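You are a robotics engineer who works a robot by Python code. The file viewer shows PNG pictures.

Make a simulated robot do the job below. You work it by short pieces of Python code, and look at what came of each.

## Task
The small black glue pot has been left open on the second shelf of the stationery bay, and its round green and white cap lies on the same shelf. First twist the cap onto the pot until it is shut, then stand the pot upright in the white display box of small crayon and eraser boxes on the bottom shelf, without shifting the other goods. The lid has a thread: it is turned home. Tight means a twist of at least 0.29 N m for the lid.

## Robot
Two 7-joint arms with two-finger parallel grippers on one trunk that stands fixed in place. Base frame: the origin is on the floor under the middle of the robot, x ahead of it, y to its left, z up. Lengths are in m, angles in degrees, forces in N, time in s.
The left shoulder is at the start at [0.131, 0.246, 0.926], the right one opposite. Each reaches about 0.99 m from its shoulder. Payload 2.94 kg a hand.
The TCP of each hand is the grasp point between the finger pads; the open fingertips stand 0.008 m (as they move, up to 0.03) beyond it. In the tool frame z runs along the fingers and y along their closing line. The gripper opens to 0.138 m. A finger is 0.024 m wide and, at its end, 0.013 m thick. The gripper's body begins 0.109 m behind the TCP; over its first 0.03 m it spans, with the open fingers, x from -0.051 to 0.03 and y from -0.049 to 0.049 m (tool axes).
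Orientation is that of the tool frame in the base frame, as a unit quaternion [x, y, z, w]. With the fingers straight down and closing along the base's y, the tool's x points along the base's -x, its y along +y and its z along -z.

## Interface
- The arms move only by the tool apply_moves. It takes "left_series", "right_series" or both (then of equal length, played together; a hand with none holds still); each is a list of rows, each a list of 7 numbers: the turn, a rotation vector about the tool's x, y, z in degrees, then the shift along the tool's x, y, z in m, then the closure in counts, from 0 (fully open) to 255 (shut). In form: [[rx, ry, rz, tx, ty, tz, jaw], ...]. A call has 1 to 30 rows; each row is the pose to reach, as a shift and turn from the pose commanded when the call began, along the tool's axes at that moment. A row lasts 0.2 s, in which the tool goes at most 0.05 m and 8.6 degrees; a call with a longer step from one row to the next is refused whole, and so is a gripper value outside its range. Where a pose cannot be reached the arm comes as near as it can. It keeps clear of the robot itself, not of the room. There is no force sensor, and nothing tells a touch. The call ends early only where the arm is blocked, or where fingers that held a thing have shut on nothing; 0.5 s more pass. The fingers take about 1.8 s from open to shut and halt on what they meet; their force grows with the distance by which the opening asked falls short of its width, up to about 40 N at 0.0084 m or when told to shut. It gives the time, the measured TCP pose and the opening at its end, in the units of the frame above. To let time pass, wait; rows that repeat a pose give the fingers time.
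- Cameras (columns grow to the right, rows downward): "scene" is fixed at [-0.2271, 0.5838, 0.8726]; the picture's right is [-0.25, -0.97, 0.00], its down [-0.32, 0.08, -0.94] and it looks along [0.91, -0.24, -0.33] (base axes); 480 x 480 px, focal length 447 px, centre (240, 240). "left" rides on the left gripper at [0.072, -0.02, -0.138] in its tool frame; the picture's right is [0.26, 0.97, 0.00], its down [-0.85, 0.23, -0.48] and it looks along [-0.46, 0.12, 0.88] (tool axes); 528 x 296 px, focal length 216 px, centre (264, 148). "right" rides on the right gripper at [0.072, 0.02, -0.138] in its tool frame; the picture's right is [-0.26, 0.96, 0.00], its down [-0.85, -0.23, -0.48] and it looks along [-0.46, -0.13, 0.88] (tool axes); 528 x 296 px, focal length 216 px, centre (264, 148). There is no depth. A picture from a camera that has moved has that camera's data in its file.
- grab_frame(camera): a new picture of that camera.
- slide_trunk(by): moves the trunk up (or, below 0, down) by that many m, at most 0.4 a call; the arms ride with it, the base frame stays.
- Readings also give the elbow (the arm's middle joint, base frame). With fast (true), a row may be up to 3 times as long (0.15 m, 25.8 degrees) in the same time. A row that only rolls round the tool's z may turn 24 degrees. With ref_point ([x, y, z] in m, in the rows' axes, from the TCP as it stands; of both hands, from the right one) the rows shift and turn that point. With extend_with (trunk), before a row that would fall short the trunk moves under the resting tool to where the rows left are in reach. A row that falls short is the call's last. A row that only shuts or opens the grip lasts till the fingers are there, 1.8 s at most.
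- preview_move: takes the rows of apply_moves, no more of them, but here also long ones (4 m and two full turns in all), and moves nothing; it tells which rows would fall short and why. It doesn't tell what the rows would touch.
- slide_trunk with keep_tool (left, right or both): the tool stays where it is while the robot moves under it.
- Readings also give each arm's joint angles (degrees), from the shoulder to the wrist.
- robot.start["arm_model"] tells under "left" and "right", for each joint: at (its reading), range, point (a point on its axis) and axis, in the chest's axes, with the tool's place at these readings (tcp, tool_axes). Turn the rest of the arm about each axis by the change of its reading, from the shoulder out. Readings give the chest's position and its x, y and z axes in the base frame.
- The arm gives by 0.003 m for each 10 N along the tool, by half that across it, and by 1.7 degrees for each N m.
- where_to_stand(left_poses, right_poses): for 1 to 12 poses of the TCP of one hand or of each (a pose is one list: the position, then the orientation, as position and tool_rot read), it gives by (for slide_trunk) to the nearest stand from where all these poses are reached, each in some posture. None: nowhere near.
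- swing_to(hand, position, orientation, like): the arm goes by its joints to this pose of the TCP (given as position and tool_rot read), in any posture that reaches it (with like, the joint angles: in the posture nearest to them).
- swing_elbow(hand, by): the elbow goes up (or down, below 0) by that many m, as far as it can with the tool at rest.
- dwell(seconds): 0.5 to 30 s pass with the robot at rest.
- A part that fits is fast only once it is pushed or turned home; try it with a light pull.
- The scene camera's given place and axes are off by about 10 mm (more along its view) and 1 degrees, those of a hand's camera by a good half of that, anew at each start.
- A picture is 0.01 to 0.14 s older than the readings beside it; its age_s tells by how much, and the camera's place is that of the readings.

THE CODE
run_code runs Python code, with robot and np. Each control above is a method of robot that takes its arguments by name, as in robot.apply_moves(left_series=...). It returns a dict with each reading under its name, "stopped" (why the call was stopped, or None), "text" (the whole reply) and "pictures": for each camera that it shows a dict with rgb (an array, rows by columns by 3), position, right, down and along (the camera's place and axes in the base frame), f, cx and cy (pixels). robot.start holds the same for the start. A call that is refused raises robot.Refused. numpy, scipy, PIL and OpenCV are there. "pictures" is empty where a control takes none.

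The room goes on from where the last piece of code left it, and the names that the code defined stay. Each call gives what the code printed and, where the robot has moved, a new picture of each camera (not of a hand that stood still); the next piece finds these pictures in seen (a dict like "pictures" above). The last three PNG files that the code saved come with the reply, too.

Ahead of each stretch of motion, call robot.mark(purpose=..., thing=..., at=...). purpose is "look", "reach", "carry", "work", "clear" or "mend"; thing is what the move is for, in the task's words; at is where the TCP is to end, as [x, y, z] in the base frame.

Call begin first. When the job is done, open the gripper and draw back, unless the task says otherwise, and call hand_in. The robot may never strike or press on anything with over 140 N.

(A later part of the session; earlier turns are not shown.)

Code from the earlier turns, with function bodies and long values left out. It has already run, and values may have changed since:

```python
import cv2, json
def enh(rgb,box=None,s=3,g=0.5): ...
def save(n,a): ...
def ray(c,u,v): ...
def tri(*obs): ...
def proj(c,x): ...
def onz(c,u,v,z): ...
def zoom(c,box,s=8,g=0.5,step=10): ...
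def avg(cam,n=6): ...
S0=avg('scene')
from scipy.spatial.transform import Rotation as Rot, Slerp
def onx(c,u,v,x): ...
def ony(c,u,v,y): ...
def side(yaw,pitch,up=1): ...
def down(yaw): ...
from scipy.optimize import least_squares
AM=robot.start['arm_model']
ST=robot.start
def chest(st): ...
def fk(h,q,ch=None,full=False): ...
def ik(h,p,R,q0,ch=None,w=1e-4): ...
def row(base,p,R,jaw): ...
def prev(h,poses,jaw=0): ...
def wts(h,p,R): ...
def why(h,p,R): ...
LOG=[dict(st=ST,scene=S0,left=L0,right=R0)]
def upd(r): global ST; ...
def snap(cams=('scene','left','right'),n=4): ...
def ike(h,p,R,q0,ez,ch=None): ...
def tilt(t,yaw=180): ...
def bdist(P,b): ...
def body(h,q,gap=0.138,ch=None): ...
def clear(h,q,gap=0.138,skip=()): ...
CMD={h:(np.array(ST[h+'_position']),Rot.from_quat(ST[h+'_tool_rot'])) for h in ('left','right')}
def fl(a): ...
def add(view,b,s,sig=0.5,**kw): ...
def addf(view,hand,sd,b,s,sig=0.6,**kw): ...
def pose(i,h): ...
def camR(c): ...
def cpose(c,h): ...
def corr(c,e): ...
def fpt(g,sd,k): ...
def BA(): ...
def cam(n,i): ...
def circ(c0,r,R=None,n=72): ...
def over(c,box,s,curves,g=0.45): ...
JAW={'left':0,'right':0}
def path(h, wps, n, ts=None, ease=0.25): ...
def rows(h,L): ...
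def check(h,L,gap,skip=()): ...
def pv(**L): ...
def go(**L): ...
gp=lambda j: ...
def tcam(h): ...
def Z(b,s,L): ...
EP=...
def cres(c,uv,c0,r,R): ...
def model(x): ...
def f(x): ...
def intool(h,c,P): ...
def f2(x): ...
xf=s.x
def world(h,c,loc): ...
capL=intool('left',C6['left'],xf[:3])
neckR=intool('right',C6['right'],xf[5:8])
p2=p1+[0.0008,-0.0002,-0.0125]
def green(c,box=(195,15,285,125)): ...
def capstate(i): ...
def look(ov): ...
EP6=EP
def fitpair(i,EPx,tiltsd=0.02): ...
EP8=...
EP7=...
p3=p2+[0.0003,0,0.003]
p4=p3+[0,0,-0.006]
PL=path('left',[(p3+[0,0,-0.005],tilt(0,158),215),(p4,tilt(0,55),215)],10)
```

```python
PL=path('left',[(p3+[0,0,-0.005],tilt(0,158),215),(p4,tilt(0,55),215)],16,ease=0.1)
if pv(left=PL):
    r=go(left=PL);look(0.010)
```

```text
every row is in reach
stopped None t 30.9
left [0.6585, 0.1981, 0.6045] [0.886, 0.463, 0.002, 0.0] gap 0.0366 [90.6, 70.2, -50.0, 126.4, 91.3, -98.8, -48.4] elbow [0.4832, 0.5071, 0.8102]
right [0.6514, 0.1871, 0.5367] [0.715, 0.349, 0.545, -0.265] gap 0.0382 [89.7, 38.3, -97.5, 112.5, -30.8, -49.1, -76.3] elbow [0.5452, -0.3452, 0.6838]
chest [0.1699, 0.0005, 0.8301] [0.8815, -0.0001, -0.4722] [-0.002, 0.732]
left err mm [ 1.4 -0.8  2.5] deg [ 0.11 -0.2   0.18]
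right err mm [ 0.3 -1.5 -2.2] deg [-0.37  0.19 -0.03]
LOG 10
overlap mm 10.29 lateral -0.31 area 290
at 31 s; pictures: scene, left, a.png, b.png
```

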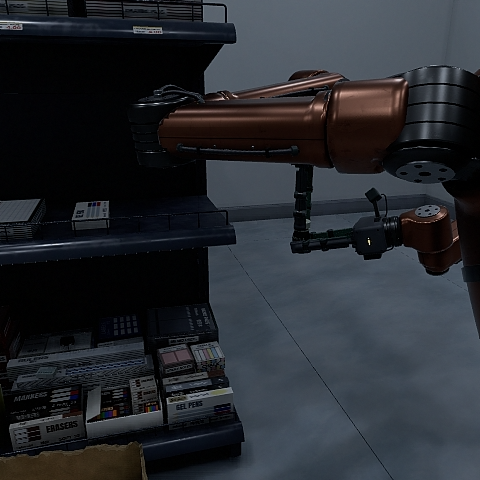

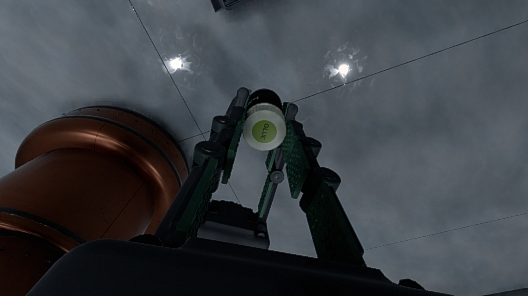

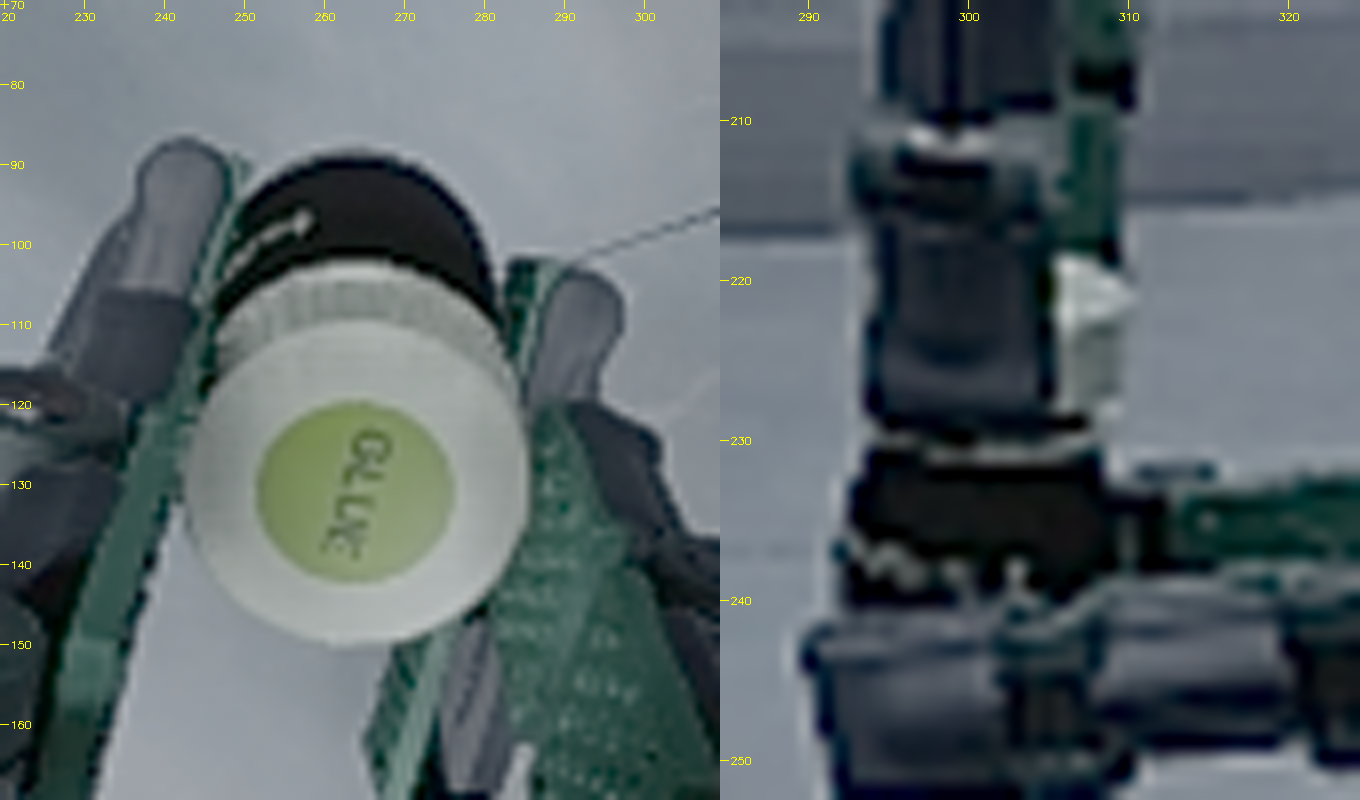

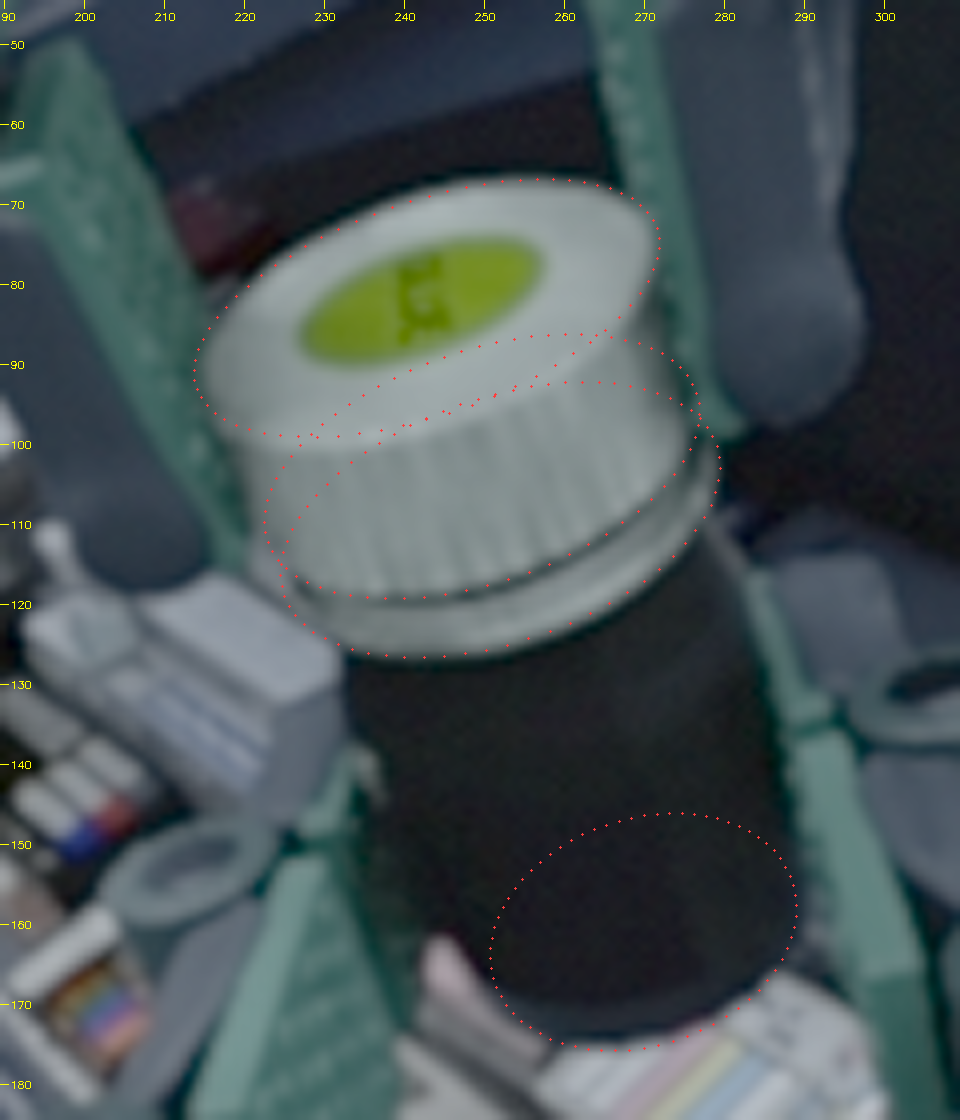

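```python
p5=p4+[0,0,-0.0005]
robot.mark(purpose='work',thing='twist the cap onto the glue pot',at=fl(p5))
JAW['left']=197
PL=path('left',[(p5,tilt(0,-60),197)],15,ease=0.1)
if pv(left=PL):
    r=go(left=PL);look(0.0115)
```

```text
every row is in reach
stopped None t 34.4
left [0.6579, 0.197, 0.6027] [0.869, -0.494, 0.003, 0.003] gap 0.0366 [89.5, 69.7, -48.9, 126.3, 91.0, -99.3, -162.9] elbow [0.4822, 0.5028, 0.8013]
right [0.6502, 0.1894, 0.5375] [0.715, 0.347, 0.548, -0.261] gap 0.0372 [89.7, 37.8, -97.6, 112.5, -30.6, -50.2, -76.7] elbow [0.5477, -0.3394, 0.68]
chest [0.1697, 0.0006, 0.8305] [0.8818, -0.0001, -0.4716] [-0.002, 0.732]
left err mm [ 0.8 -1.9  1.2] deg [-0.47 -0.13  0.77]
right err mm [-0.9  0.8 -1.4] deg [-0.46 -0.16 -0.53]
LOG 11
overlap mm 11.14 lateral 5.99 area 63
at 34 s; pictures: scene, left, a.png, b.png
```

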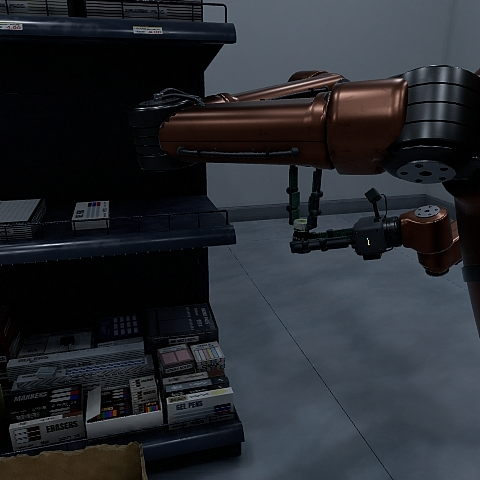

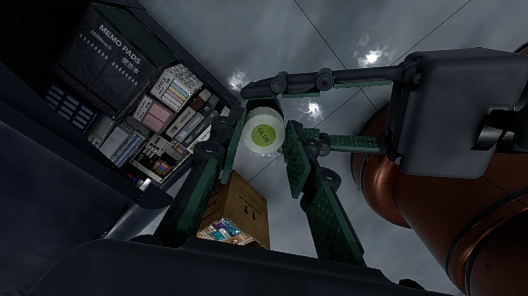

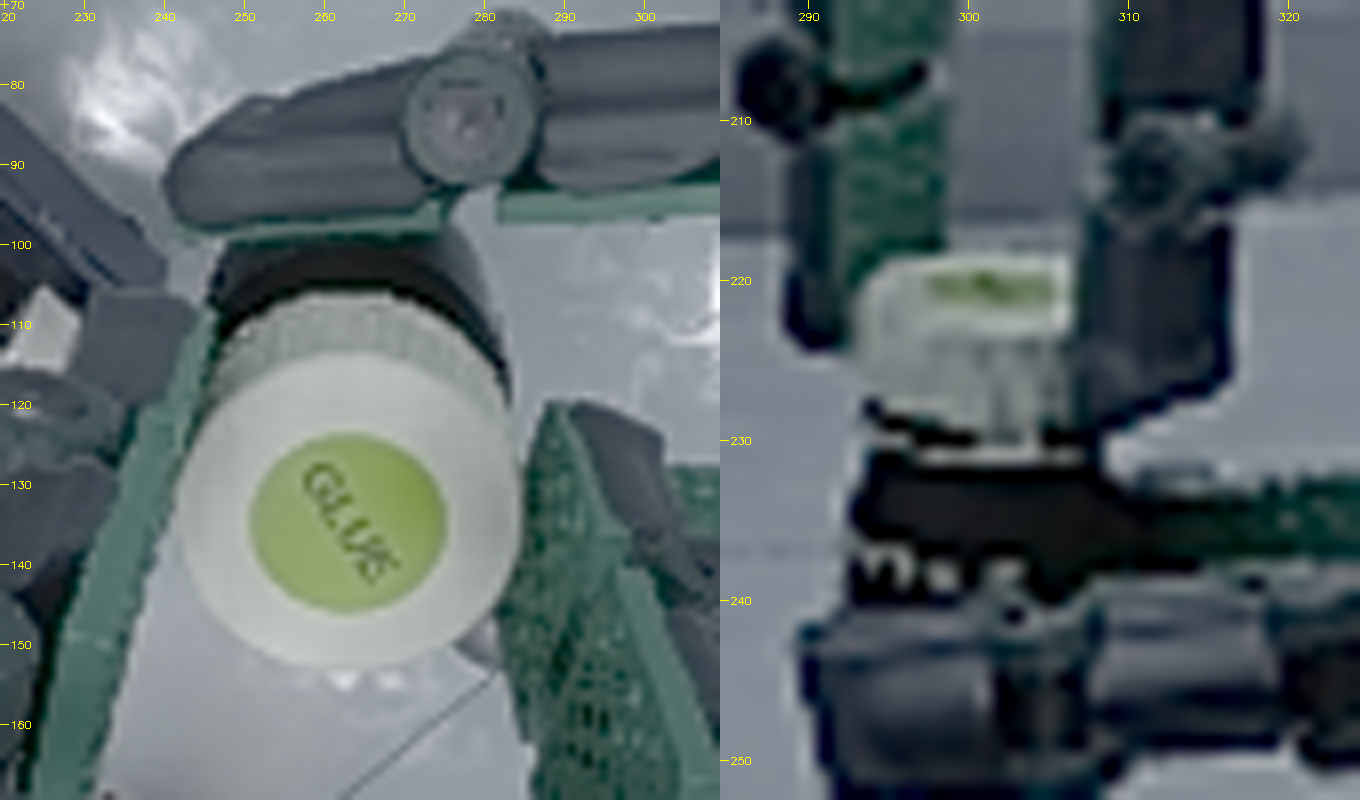

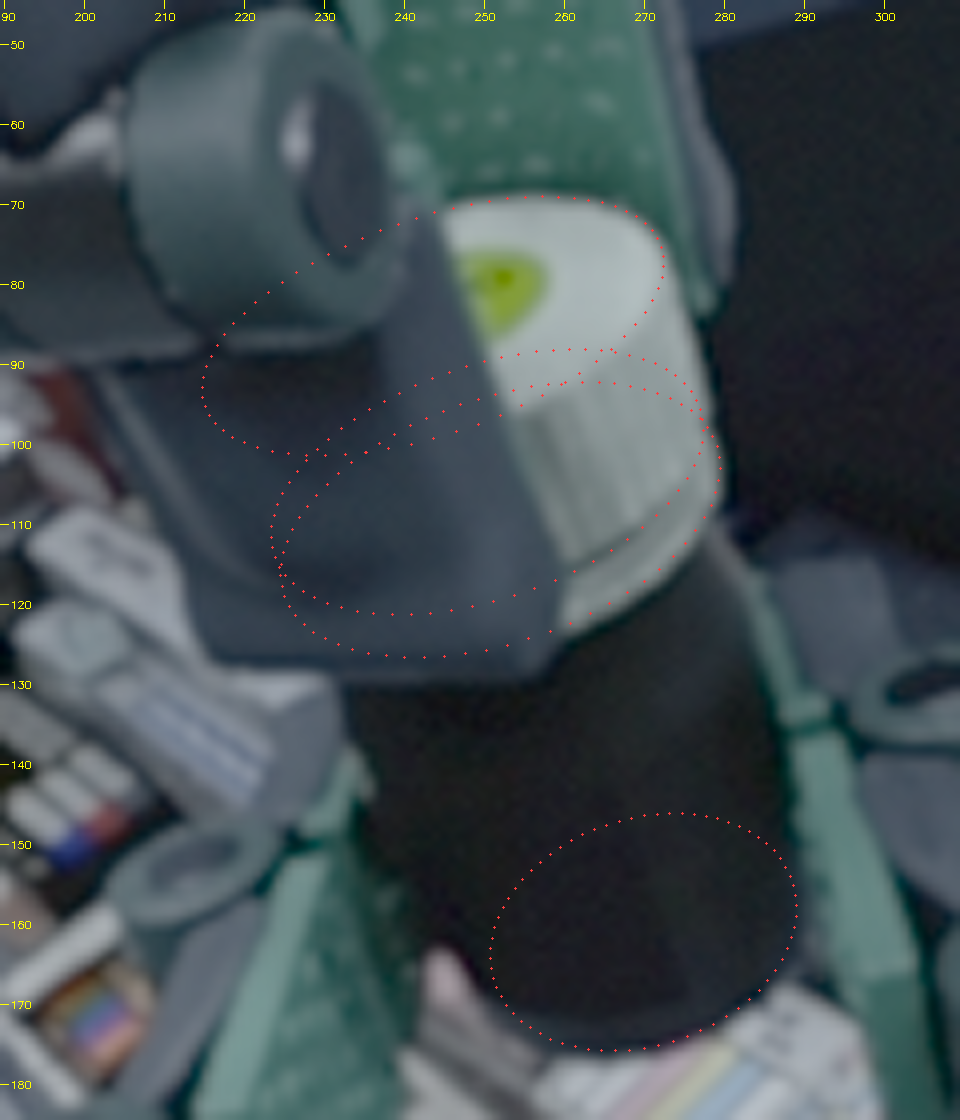

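```python
def capin(i):
    c=tcam('left');c['rgb']=LOG[i]['left']['rgb'];a=c['rgb'][105:160,235:290].astype(float)
    m=((a[...,1]>1.25*a[...,2])&(a[...,0]>1.1*a[...,2])&(a[...,1]>30)).astype(np.uint8)
    n,lab,stt,cen=cv2.connectedComponentsWithStats(m);k=1+stt[1:,4].argmax();M=cv2.moments(cv2.convexHull(np.argwhere(lab==k)[:,::-1].astype(np.int32)))
    return 235.5+M['m10']/M['m00'],105.5+M['m01']/M['m00'],M['m00']
for i in (5,9,10,11):
    u,v,a=capin(i);print(i,round(u,2),round(v,2),a,onz(tcam('left'),u,v,0.0204),onz(tcam('left'),u,v,0.0187))
for i in range(6,12):
    s=LOG[i]['st'];o=[]
    for h in ('left','right'):
        for R in (fk(h,s[h+'_joint angles'],chest(s))[1],cpose(LOG[i][h],h)[1],pose(i,h)[1]):
            y=R.as_matrix()[:,1];o.append(round(float(np.degrees(np.arctan2(y[1],y[0]))+90),2))
    print(i,o)
ax=p5+CMD['left'][1].apply([-0.003,0,0])
def about(ax,base,deg): 
    Q=Rot.from_euler('z',deg,degrees=True);return ax+Q.apply(base[0]-ax),Q*base[1]
for dd in (-7,-10,-14,-20):
    print(dd,prev('left',[about(ax,CMD['left'],dd)],215)['text'])
```

```text
5 264.64 131.61 427.5 [-0.0005  0.0003  0.0204] [0.0002 0.0001 0.0187]
9 264.38 131.55 442.5 [-0.0005  0.0001  0.0204] [ 0.0002 -0.0001  0.0187]
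10 264.31 131.47 427.0 [-0.0005 -0.      0.0204] [ 0.0003 -0.0002  0.0187]
11 263.6 135.39 423.0 [-0.0041  0.0004  0.0204] [-0.0033  0.0002  0.0187]
6 [264.95, 264.89, 265.06, 51.97, 52.03, 51.97]
7 [265.02, 264.87, 265.06, 51.97, 52.02, 52.04]
8 [264.97, 264.98, 265.06, 51.96, 51.95, 51.99]
9 [174.91, 174.79, 174.96, 52.0, 52.03, 51.8]
10 [55.14, 55.11, 55.18, 51.88, 51.93, 51.97]
11 [-59.26, -59.3, -59.23, 51.34, 51.5, 51.47]
-7 every row is in reach
-10 every row is in reach
-14 left hand would fall short: row 1 (row 1: joint 7 at its end (1 is at the shoulder); short by 0.0 m and 5.0 degrees; another posture of the arm reaches the last pose; with extend_with the robot looks for a place from which the rows are in reach)
-20 left hand would fall short: row 1 (row 1: joint 7 at its end (1 is at the shoulder); short by 0.0 m and 11.0 degrees; another posture of the arm reaches the last pose; with extend_with the robot looks for a place from which the rows are in reach)
at 34 s; pictures: scene
```

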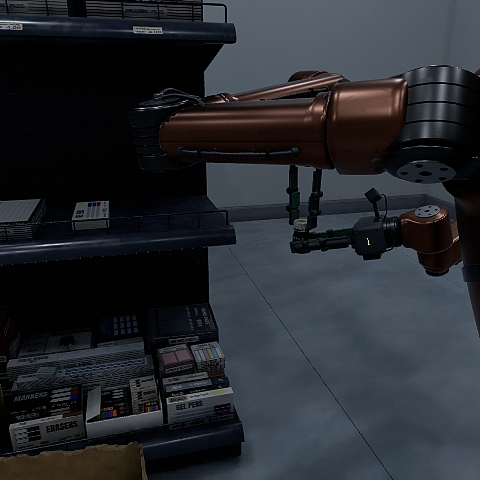

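```python
robot.mark(purpose='work',thing='twist the cap tight on the glue pot',at=fl(p5))
bL=CMD['left']
PL=[(bL[0],bL[1],215)]+[(about(ax,bL,-a)[0]+[0,0,0.0015*min(1,a/4)],about(ax,bL,-a)[1],215) for a in (2,4,6,7.5)]
if pv(left=PL):
    r=go(left=PL);look(0.0115)
for i in range(10,len(LOG)):
    s=LOG[i]['st'];o=[]
    for h in ('left','right'):
        for R in (fk(h,s[h+'_joint angles'],chest(s))[1],cpose(LOG[i][h],h)[1],pose(i,h)[1]):
            y=R.as_matrix()[:,1];o.append(round(float(np.degrees(np.arctan2(y[1],y[0]))+90),2))
    print(i,o)
```

```text
every row is in reach
stopped None t 36.1
left [0.6573, 0.1971, 0.6045] [0.84, -0.543, 0.003, 0.004] gap 0.0358 [89.5, 69.6, -48.7, 126.2, 91.2, -99.4, -169.5] elbow [0.4806, 0.5066, 0.8023]
right [0.6504, 0.1892, 0.5374] [0.719, 0.34, 0.55, -0.256] gap 0.0372 [89.6, 37.5, -97.6, 112.8, -30.2, -51.6, -77.0] elbow [0.5442, -0.3384, 0.6787]
chest [0.1697, 0.0005, 0.8305] [0.8819, -0.0001, -0.4715] [-0.002, 0.732]
left err mm [ 0.6 -1.6  1.5] deg [-0.57 -0.03  1.74]
right err mm [-0.7  0.6 -1.5] deg [-0.47 -0.06 -1.64]
LOG 12
overlap mm 11.12 lateral 3.51 area 136
10 [55.14, 55.11, 55.18, 51.88, 51.93, 51.97]
11 [-59.26, -59.3, -59.23, 51.34, 51.5, 51.47]
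12 [-65.87, -65.9, -65.76, 50.43, 50.49, 50.36]
at 36 s; pictures: scene, left, a.png, b.png
```

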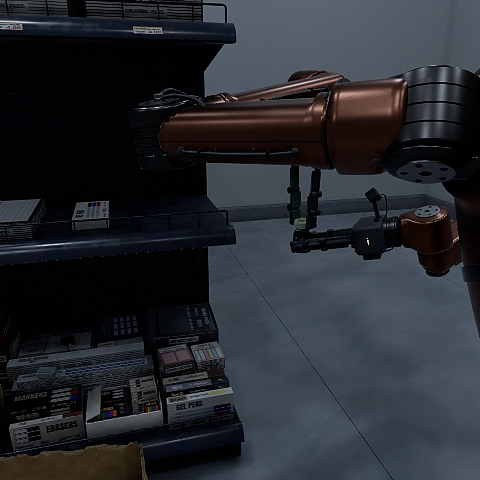

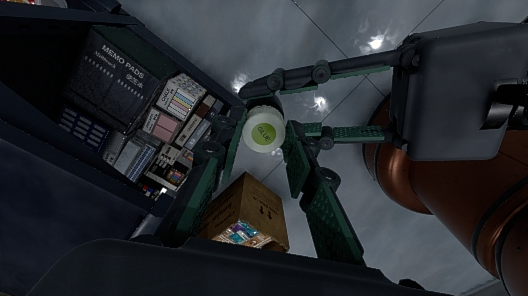

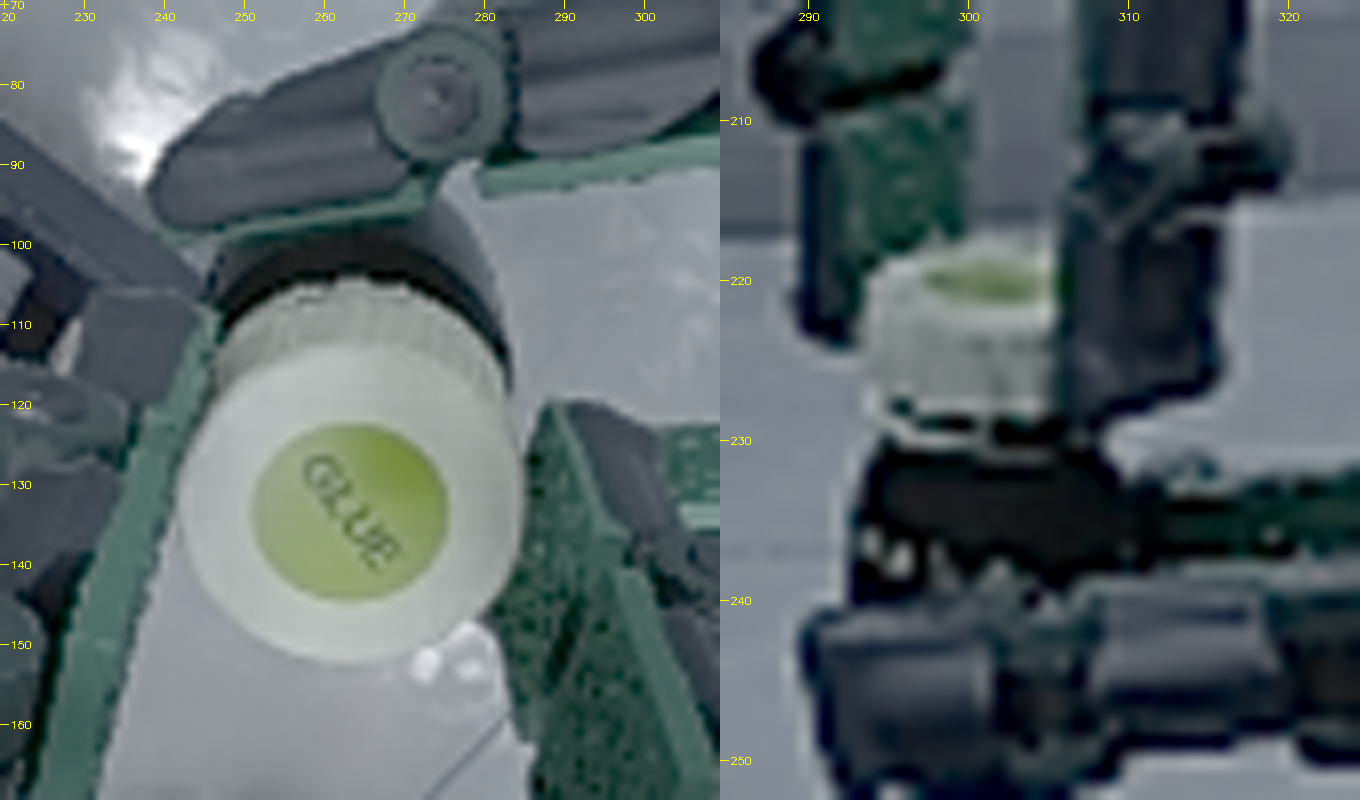

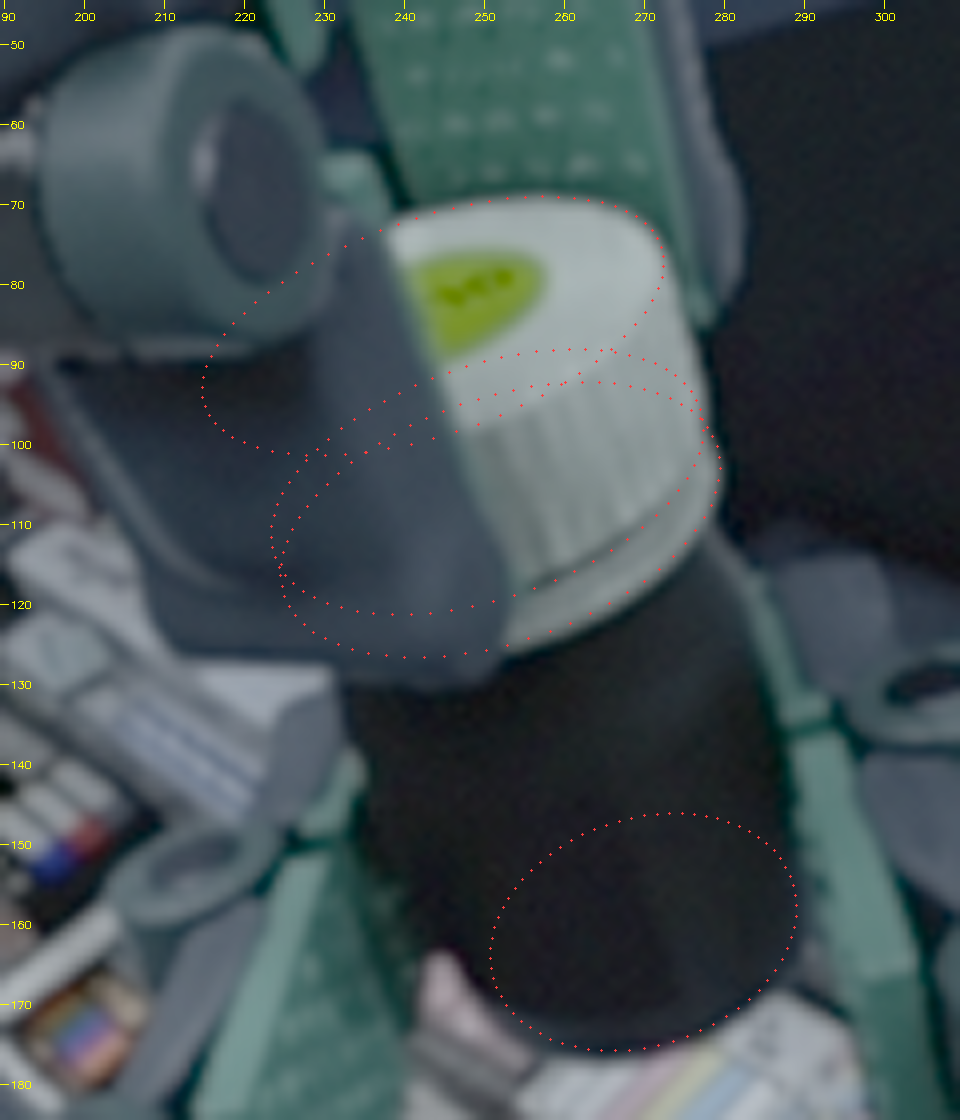

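```python
save('a.png',zoom(LOG[9]['left'],(370,60,470,130),13,g=0.6))
save('b.png',zoom(LOG[2]['left'],(225,92,295,147),17,g=0.6))
Sm=dict(S0);Sm['rgb']=np.mean([LOG[i]['scene']['rgb'] for i in range(len(LOG))],0)
save('c.png',zoom(Sm,(70,365,180,450),12,g=0.6))
```

```text
at 36 s; pictures: a.png, b.png, c.png
```

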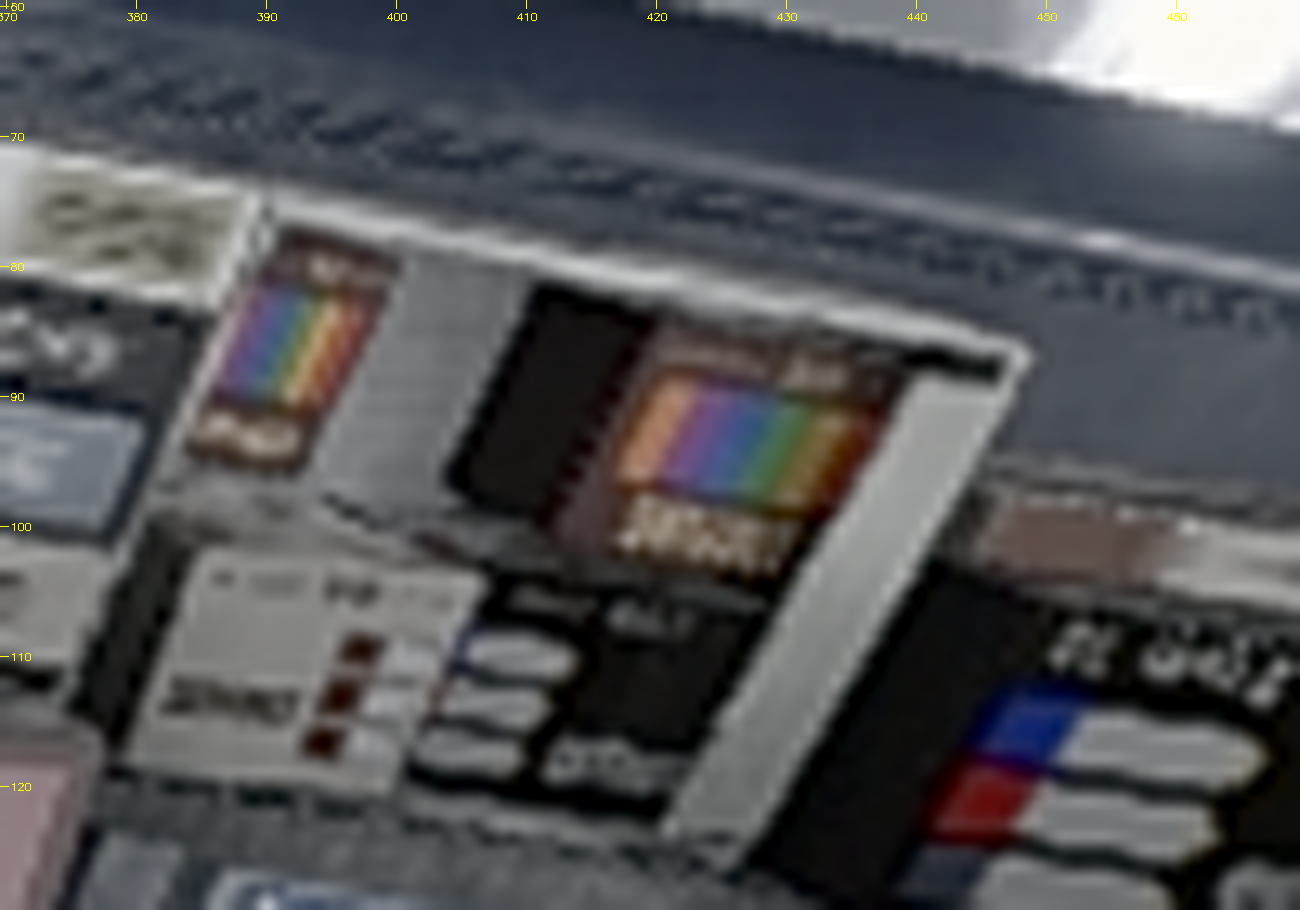

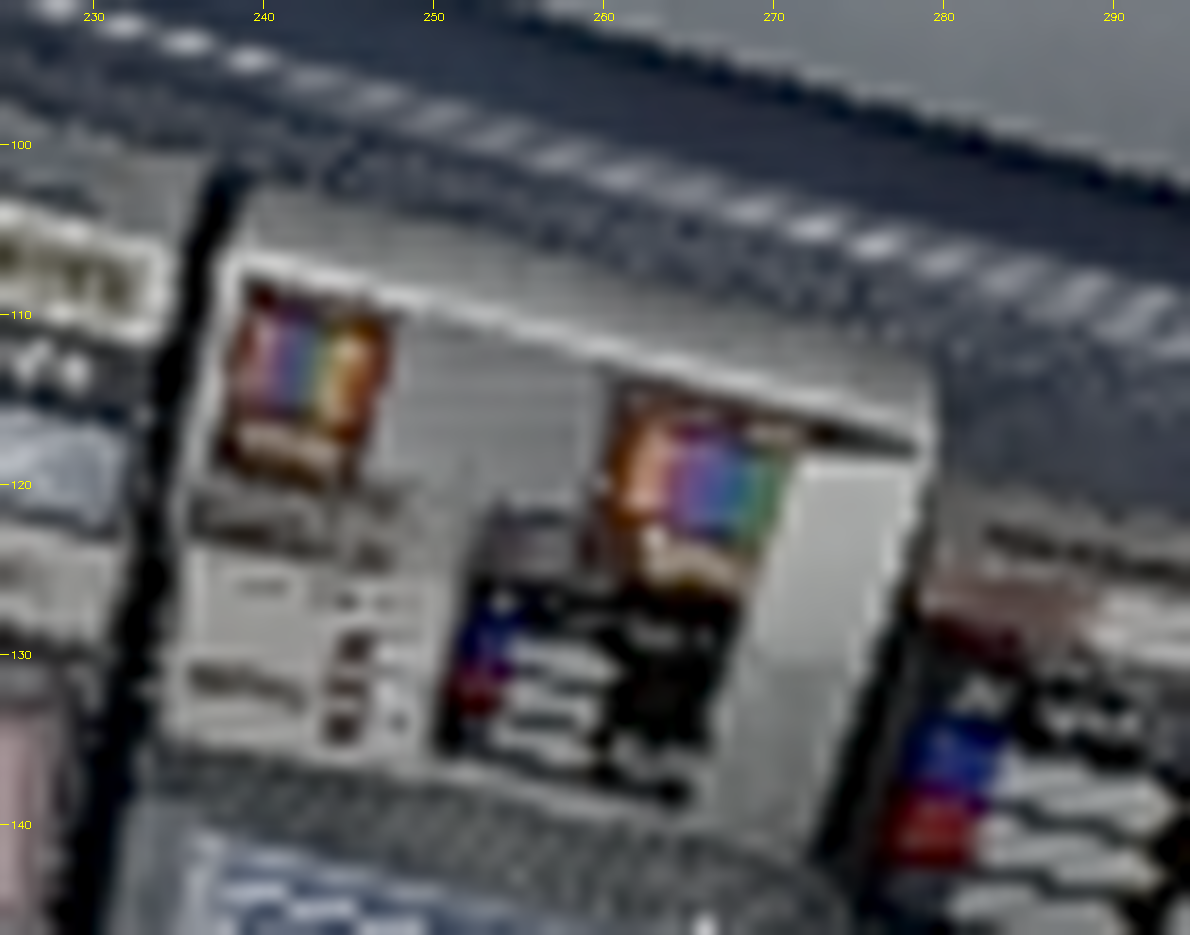

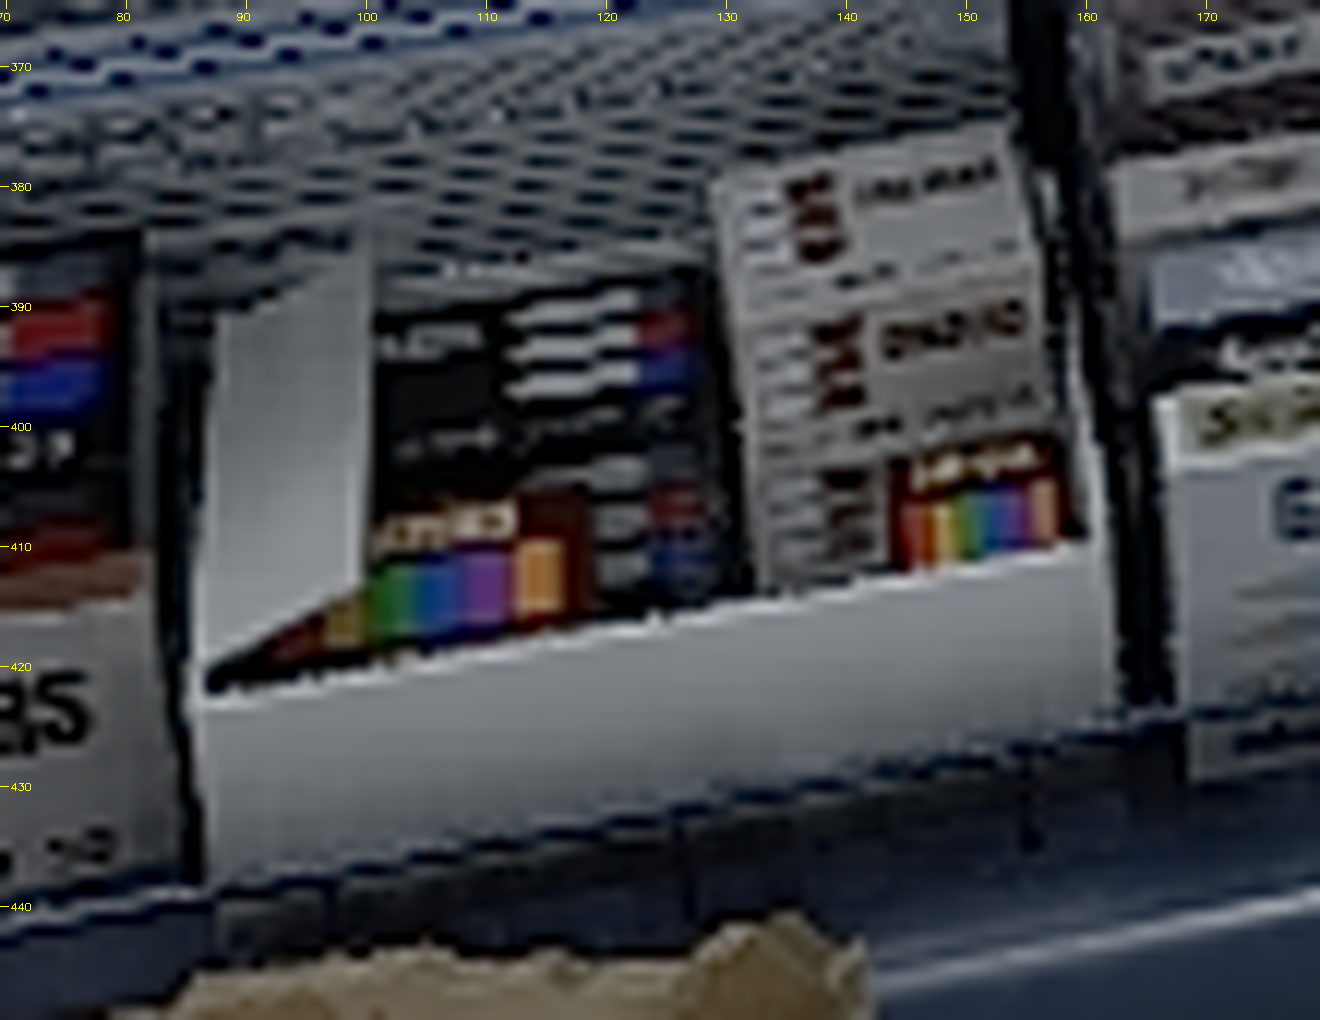

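```python
save('a.png',zoom(LOG[11]['left'],(125,135,195,195),16,g=0.6))
save('b.png',zoom(LOG[6]['left'],(205,155,270,215),16,g=0.6))
save('c.png',zoom(LOG[3]['right'],(190,190,260,260),14,g=0.6))
```

```text
at 36 s; pictures: a.png, b.png, c.png
```

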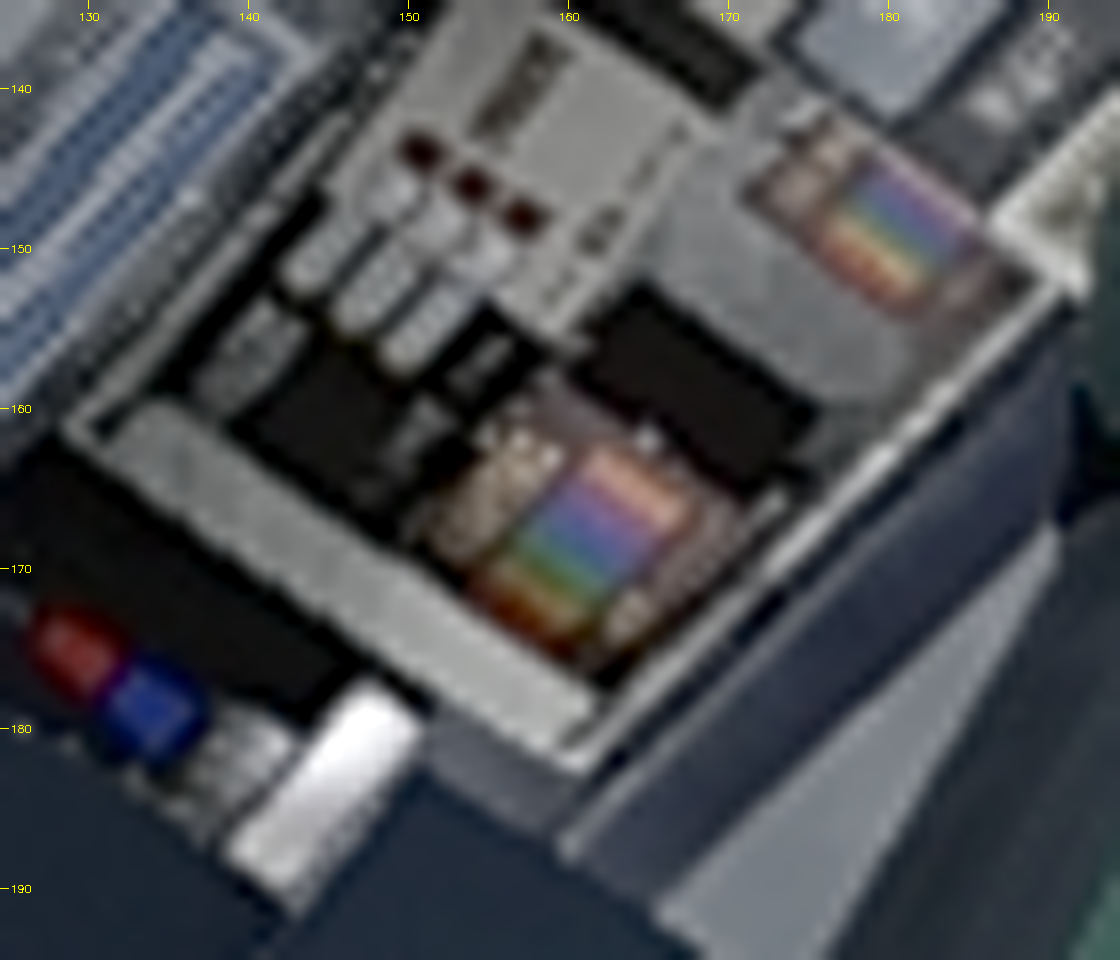

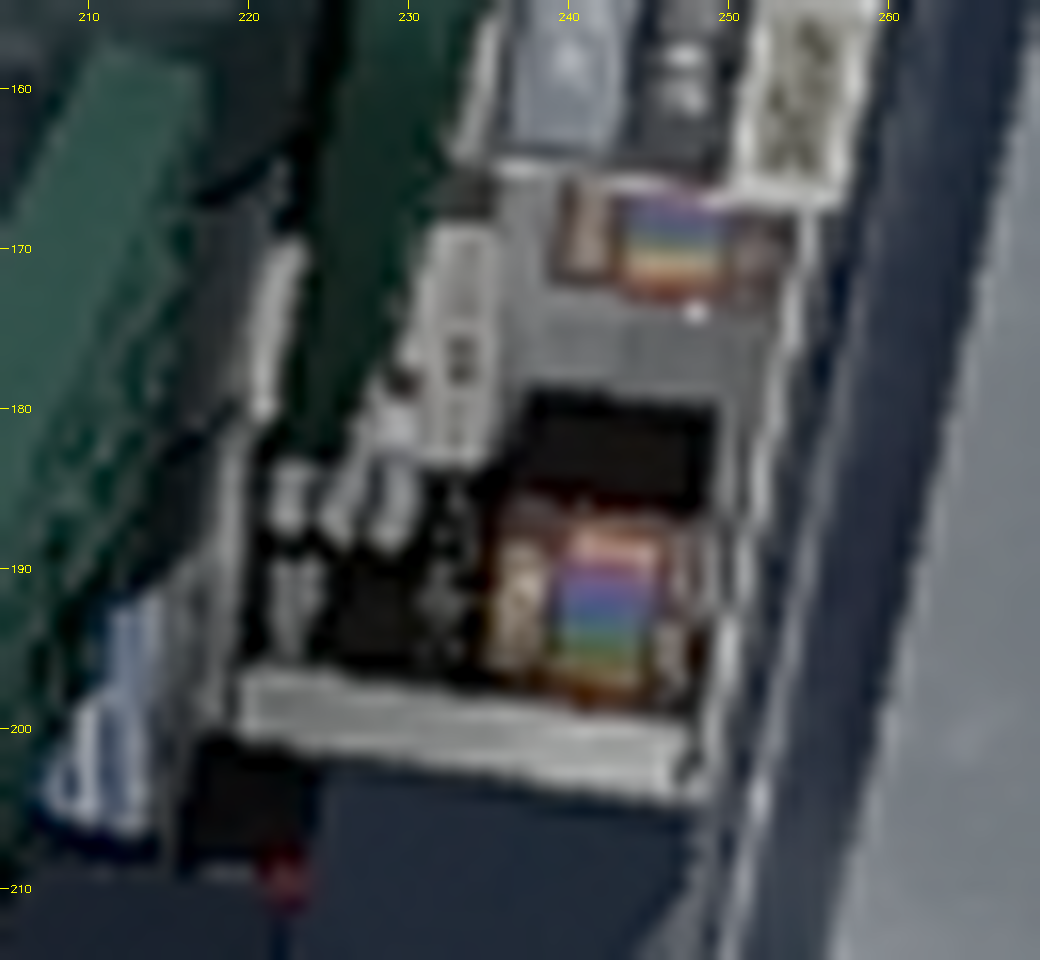

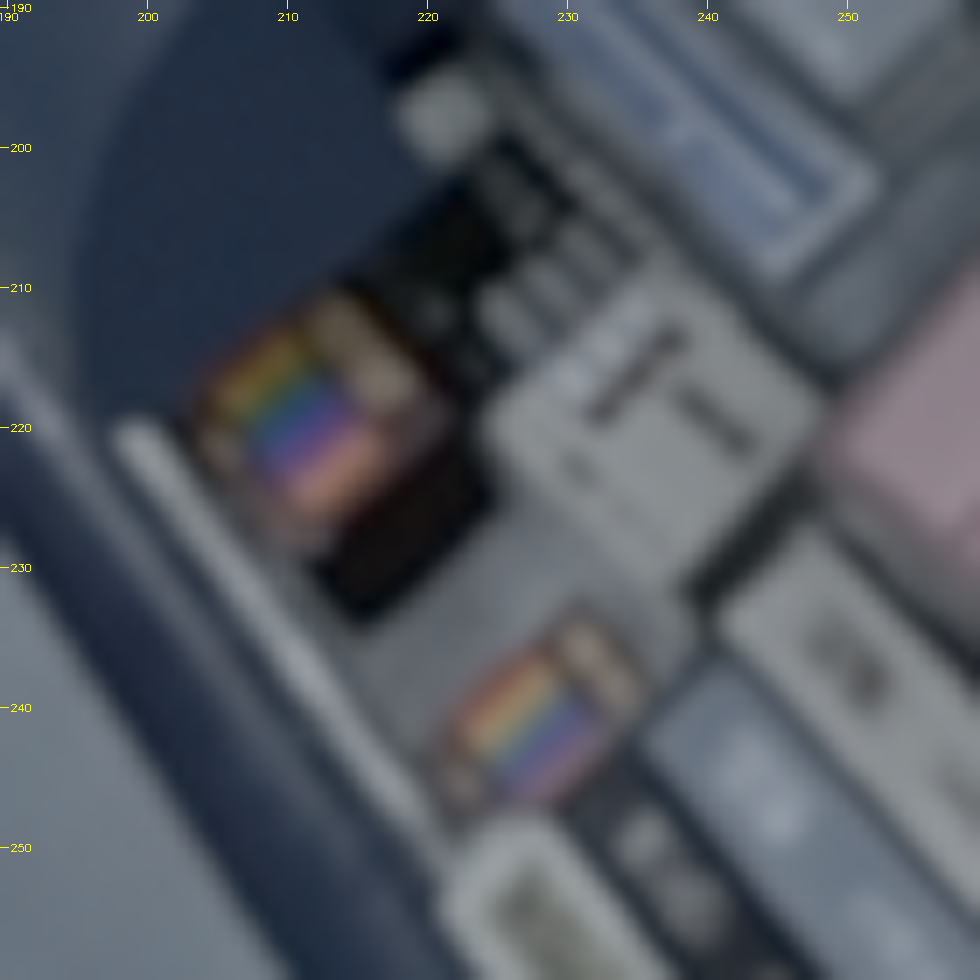

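```python
VW={'S':(cam('scene',0),(70,365),12),'L2':(cam('left',2),(225,92),17),'L9':(cam('left',9),(370,60),13),'L11':(cam('left',11),(125,135),16),'L6':(cam('left',6),(205,155),16),'R3':(cam('right',3),(190,190),14)}
def T(**kw): return tri(*[(VW[k][0],*Z(VW[k][1],VW[k][2],v)) for k,v in kw.items()])
BP={'small BL top':dict(S=(885,458),L2=(355,490),L9=(300,475),L11=(742,195),L6=(550,283),R3=(580,600)),
'small FL top':dict(L2=(400,315),L9=(402,260),L11=(940,365),L6=(780,300)),
'big BR top':dict(S=(588,485),L2=(592,580),L9=(540,545),L11=(535,375),L6=(490,497),R3=(455,415)),
'big FR top':dict(L2=(615,375),L9=(660,318),L11=(750,510),L6=(715,510),R3=(305,560)),
'big BR bot':dict(L9=(442,483),L11=(643,280),L6=(530,392),L2=(578,500)),
'big FR bot':dict(L11=(822,410),L6=(718,405),R3=(365,632),L9=(535,282)),
'eraser FL top':dict(S=(735,320),L2=(470,575),L9=(487,575),L11=(555,340),L6=(487,465),R3=(482,420)),
'eraser dot':dict(S=(815,220),L2=(345,690),L9=(340,697),L11=(472,186)),
'box FL':dict(S=(197,703),L2=(932,432),L9=(1028,352),L11=(575,770),L6=(715,803)),
'box FR':dict(S=(1103,543),L2=(222,258),L9=(270,197)),
'marker blue':dict(S=(665,370),L2=(488,638)),
'flap front':dict(S=(362,585),L2=(800,455),L9=(915,378),L11=(598,700))}
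for k,v in BP.items():print(k,*T(**v))
for k,v in (('L9',(442,483)),('L11',(643,280)),('L6',(530,392)),('L11',(822,410)),('L6',(718,405)),('R3',(365,632))):
    print(k,ony(VW[k][0],*Z(VW[k][1],VW[k][2],v),0.625))
print('carton',tri((cam('scene',0),136.5,441.5),(cam('left',2),264.5,62)))
```

```text
small BL top [0.6817 0.5705 0.1529] [0.0006, 0.0029, 0.0011, 0.0028, 0.0005, 0.0013]
small FL top [0.6341 0.5693 0.1558] [0.0051, 0.0028, 0.0035, 0.0051]
big BR top [0.6872 0.6292 0.1553] [0.0016, 0.0045, 0.0014, 0.0023, 0.0002, 0.0016]
big FR top [0.6386 0.6242 0.1575] [0.0, 0.0019, 0.0014, 0.0023, 0.0036]
big BR bot [0.6831 0.6253 0.1197] [0.0014, 0.003, 0.0008, 0.0027]
big FR bot [0.6391 0.6181 0.127 ] [0.0019, 0.0016, 0.003, 0.0005]
eraser FL top [0.6885 0.5989 0.1838] [0.0028, 0.0044, 0.002, 0.0016, 0.0007, 0.0009]
eraser dot [0.719  0.5802 0.185 ] [0.0005, 0.0017, 0.0013, 0.0026]
box FL [0.6276 0.6965 0.1689] [0.0006, 0.0015, 0.0028, 0.002, 0.0028]
box FR [0.6305 0.5311 0.1666] [0.0013, 0.0016, 0.0015]
marker blue [0.7091 0.6117 0.1617] [0.0002, 0.0002]
flap front [0.637  0.6667 0.1803] [0.0003, 0.0017, 0.0012, 0.0024]
L9 [0.6844 0.625  0.1196]
L11 [0.6805 0.625  0.1172]
L6 [0.6823 0.625  0.1205]
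L11 [0.6362 0.625  0.1169]
L6 [0.6382 0.625  0.1153]
R3 [0.6411 0.625  0.1205]
carton (array([0.4366, 0.5859, 0.2687]), [0.0046, 0.0046])
at 36 s; pictures: none, as the robot has not moved
```

```python
print('lip corner',tri((cam('scene',0),*Z((100,160),8,(1088,668))),(cam('right',1),*Z((315,0),8,(780,292))),(cam('right',0),*Z((310,0),8,(607,290)))))
print('lip back',tri((cam('right',1),*Z((315,0),8,(778,445))),(cam('right',3),*Z((185,145),7,(270,392)))))
for v in ((1140,0),(1340,78),(1500,127)): print('lip edge L3',onz(cam('left',3),*Z((20,0),6,v),0.548))
for v in ((160,560),(720,690),(1180,790)): print('lip edge L2',onz(cam('left',2),*Z((125,70),7,v),0.548))
for v in ((1088,668),(830,690),(20,778)): print('lip edge S',onx(cam('scene',0),*Z((100,160),8,v),0.648))
def axes_(h,q,ch=None):
    m=AM[h];cp_,cR_=ch or chest(ST);R=np.eye(3);out=[]
    for i in range(7):
        a=np.array(m['axis'][i]);a/=np.linalg.norm(a);out.append(cR_@R@a);R=R@Rot.from_rotvec(a*np.radians(q[i]-m['at'][i])).as_matrix()
    return np.array(out)
def wristpts(h,q,ch=None):
    p,R,pp=fk(h,q,ch,True);A=axes_(h,q,ch);a=A[5];w=pp[5];fz=A[4]*np.sign(A[4]@(pp[3]-w));n=np.cross(a,fz);t=np.linspace(0,2*np.pi,36)[:,None]
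    ring=lambda c,r:c+r*(np.cos(t)*fz+np.sin(t)*n)
    L=[ring(w+a*o,0.035) for o in (-0.036,0,0.036)]+[ring(w+a*o,0.033) for o in (0.06,0.092)]
    s=np.linspace(0,0.25,26)[:,None]
    for o in (0.038,0.092):
        for sg in (-1,1):L.append(w+fz*s+a*(o-0.065*s/0.25)+n*sg*0.033)
    return np.vstack(L)
for i,n,box in ((3,'a.png',(60,20,220,180)),(6,'b.png',(200,30,370,130))):
    s=LOG[i]['st'];save(n,over(cam('scene',i),box,7,[wristpts('left',s['left_joint angles'],chest(s))]))
s=LOG[6]['st'];save('c.png',over(cam('scene',6),(370,180,480,300),8,[wristpts('right',s['right_joint angles'],chest(s))]))
```

```text
lip corner (array([0.6598, 0.3502, 0.5444]), [0.0004, 0.0004, 0.0004])
lip back (array([0.6933, 0.3585, 0.5325]), [0.0009, 0.0009])
lip edge L3 [0.654  0.4933 0.548 ]
lip edge L3 [0.6559 0.5243 0.548 ]
lip edge L3 [0.6556 0.5498 0.548 ]
lip edge L2 [0.6528 0.3669 0.548 ]
lip edge L2 [0.6552 0.5498 0.548 ]
lip edge L2 [0.6544 0.7137 0.548 ]
lip edge S [0.648  0.3535 0.5489]
lip edge S [0.648  0.4233 0.549 ]
lip edge S [0.648  0.6276 0.5442]
at 36 s; pictures: a.png, b.png, c.png
```

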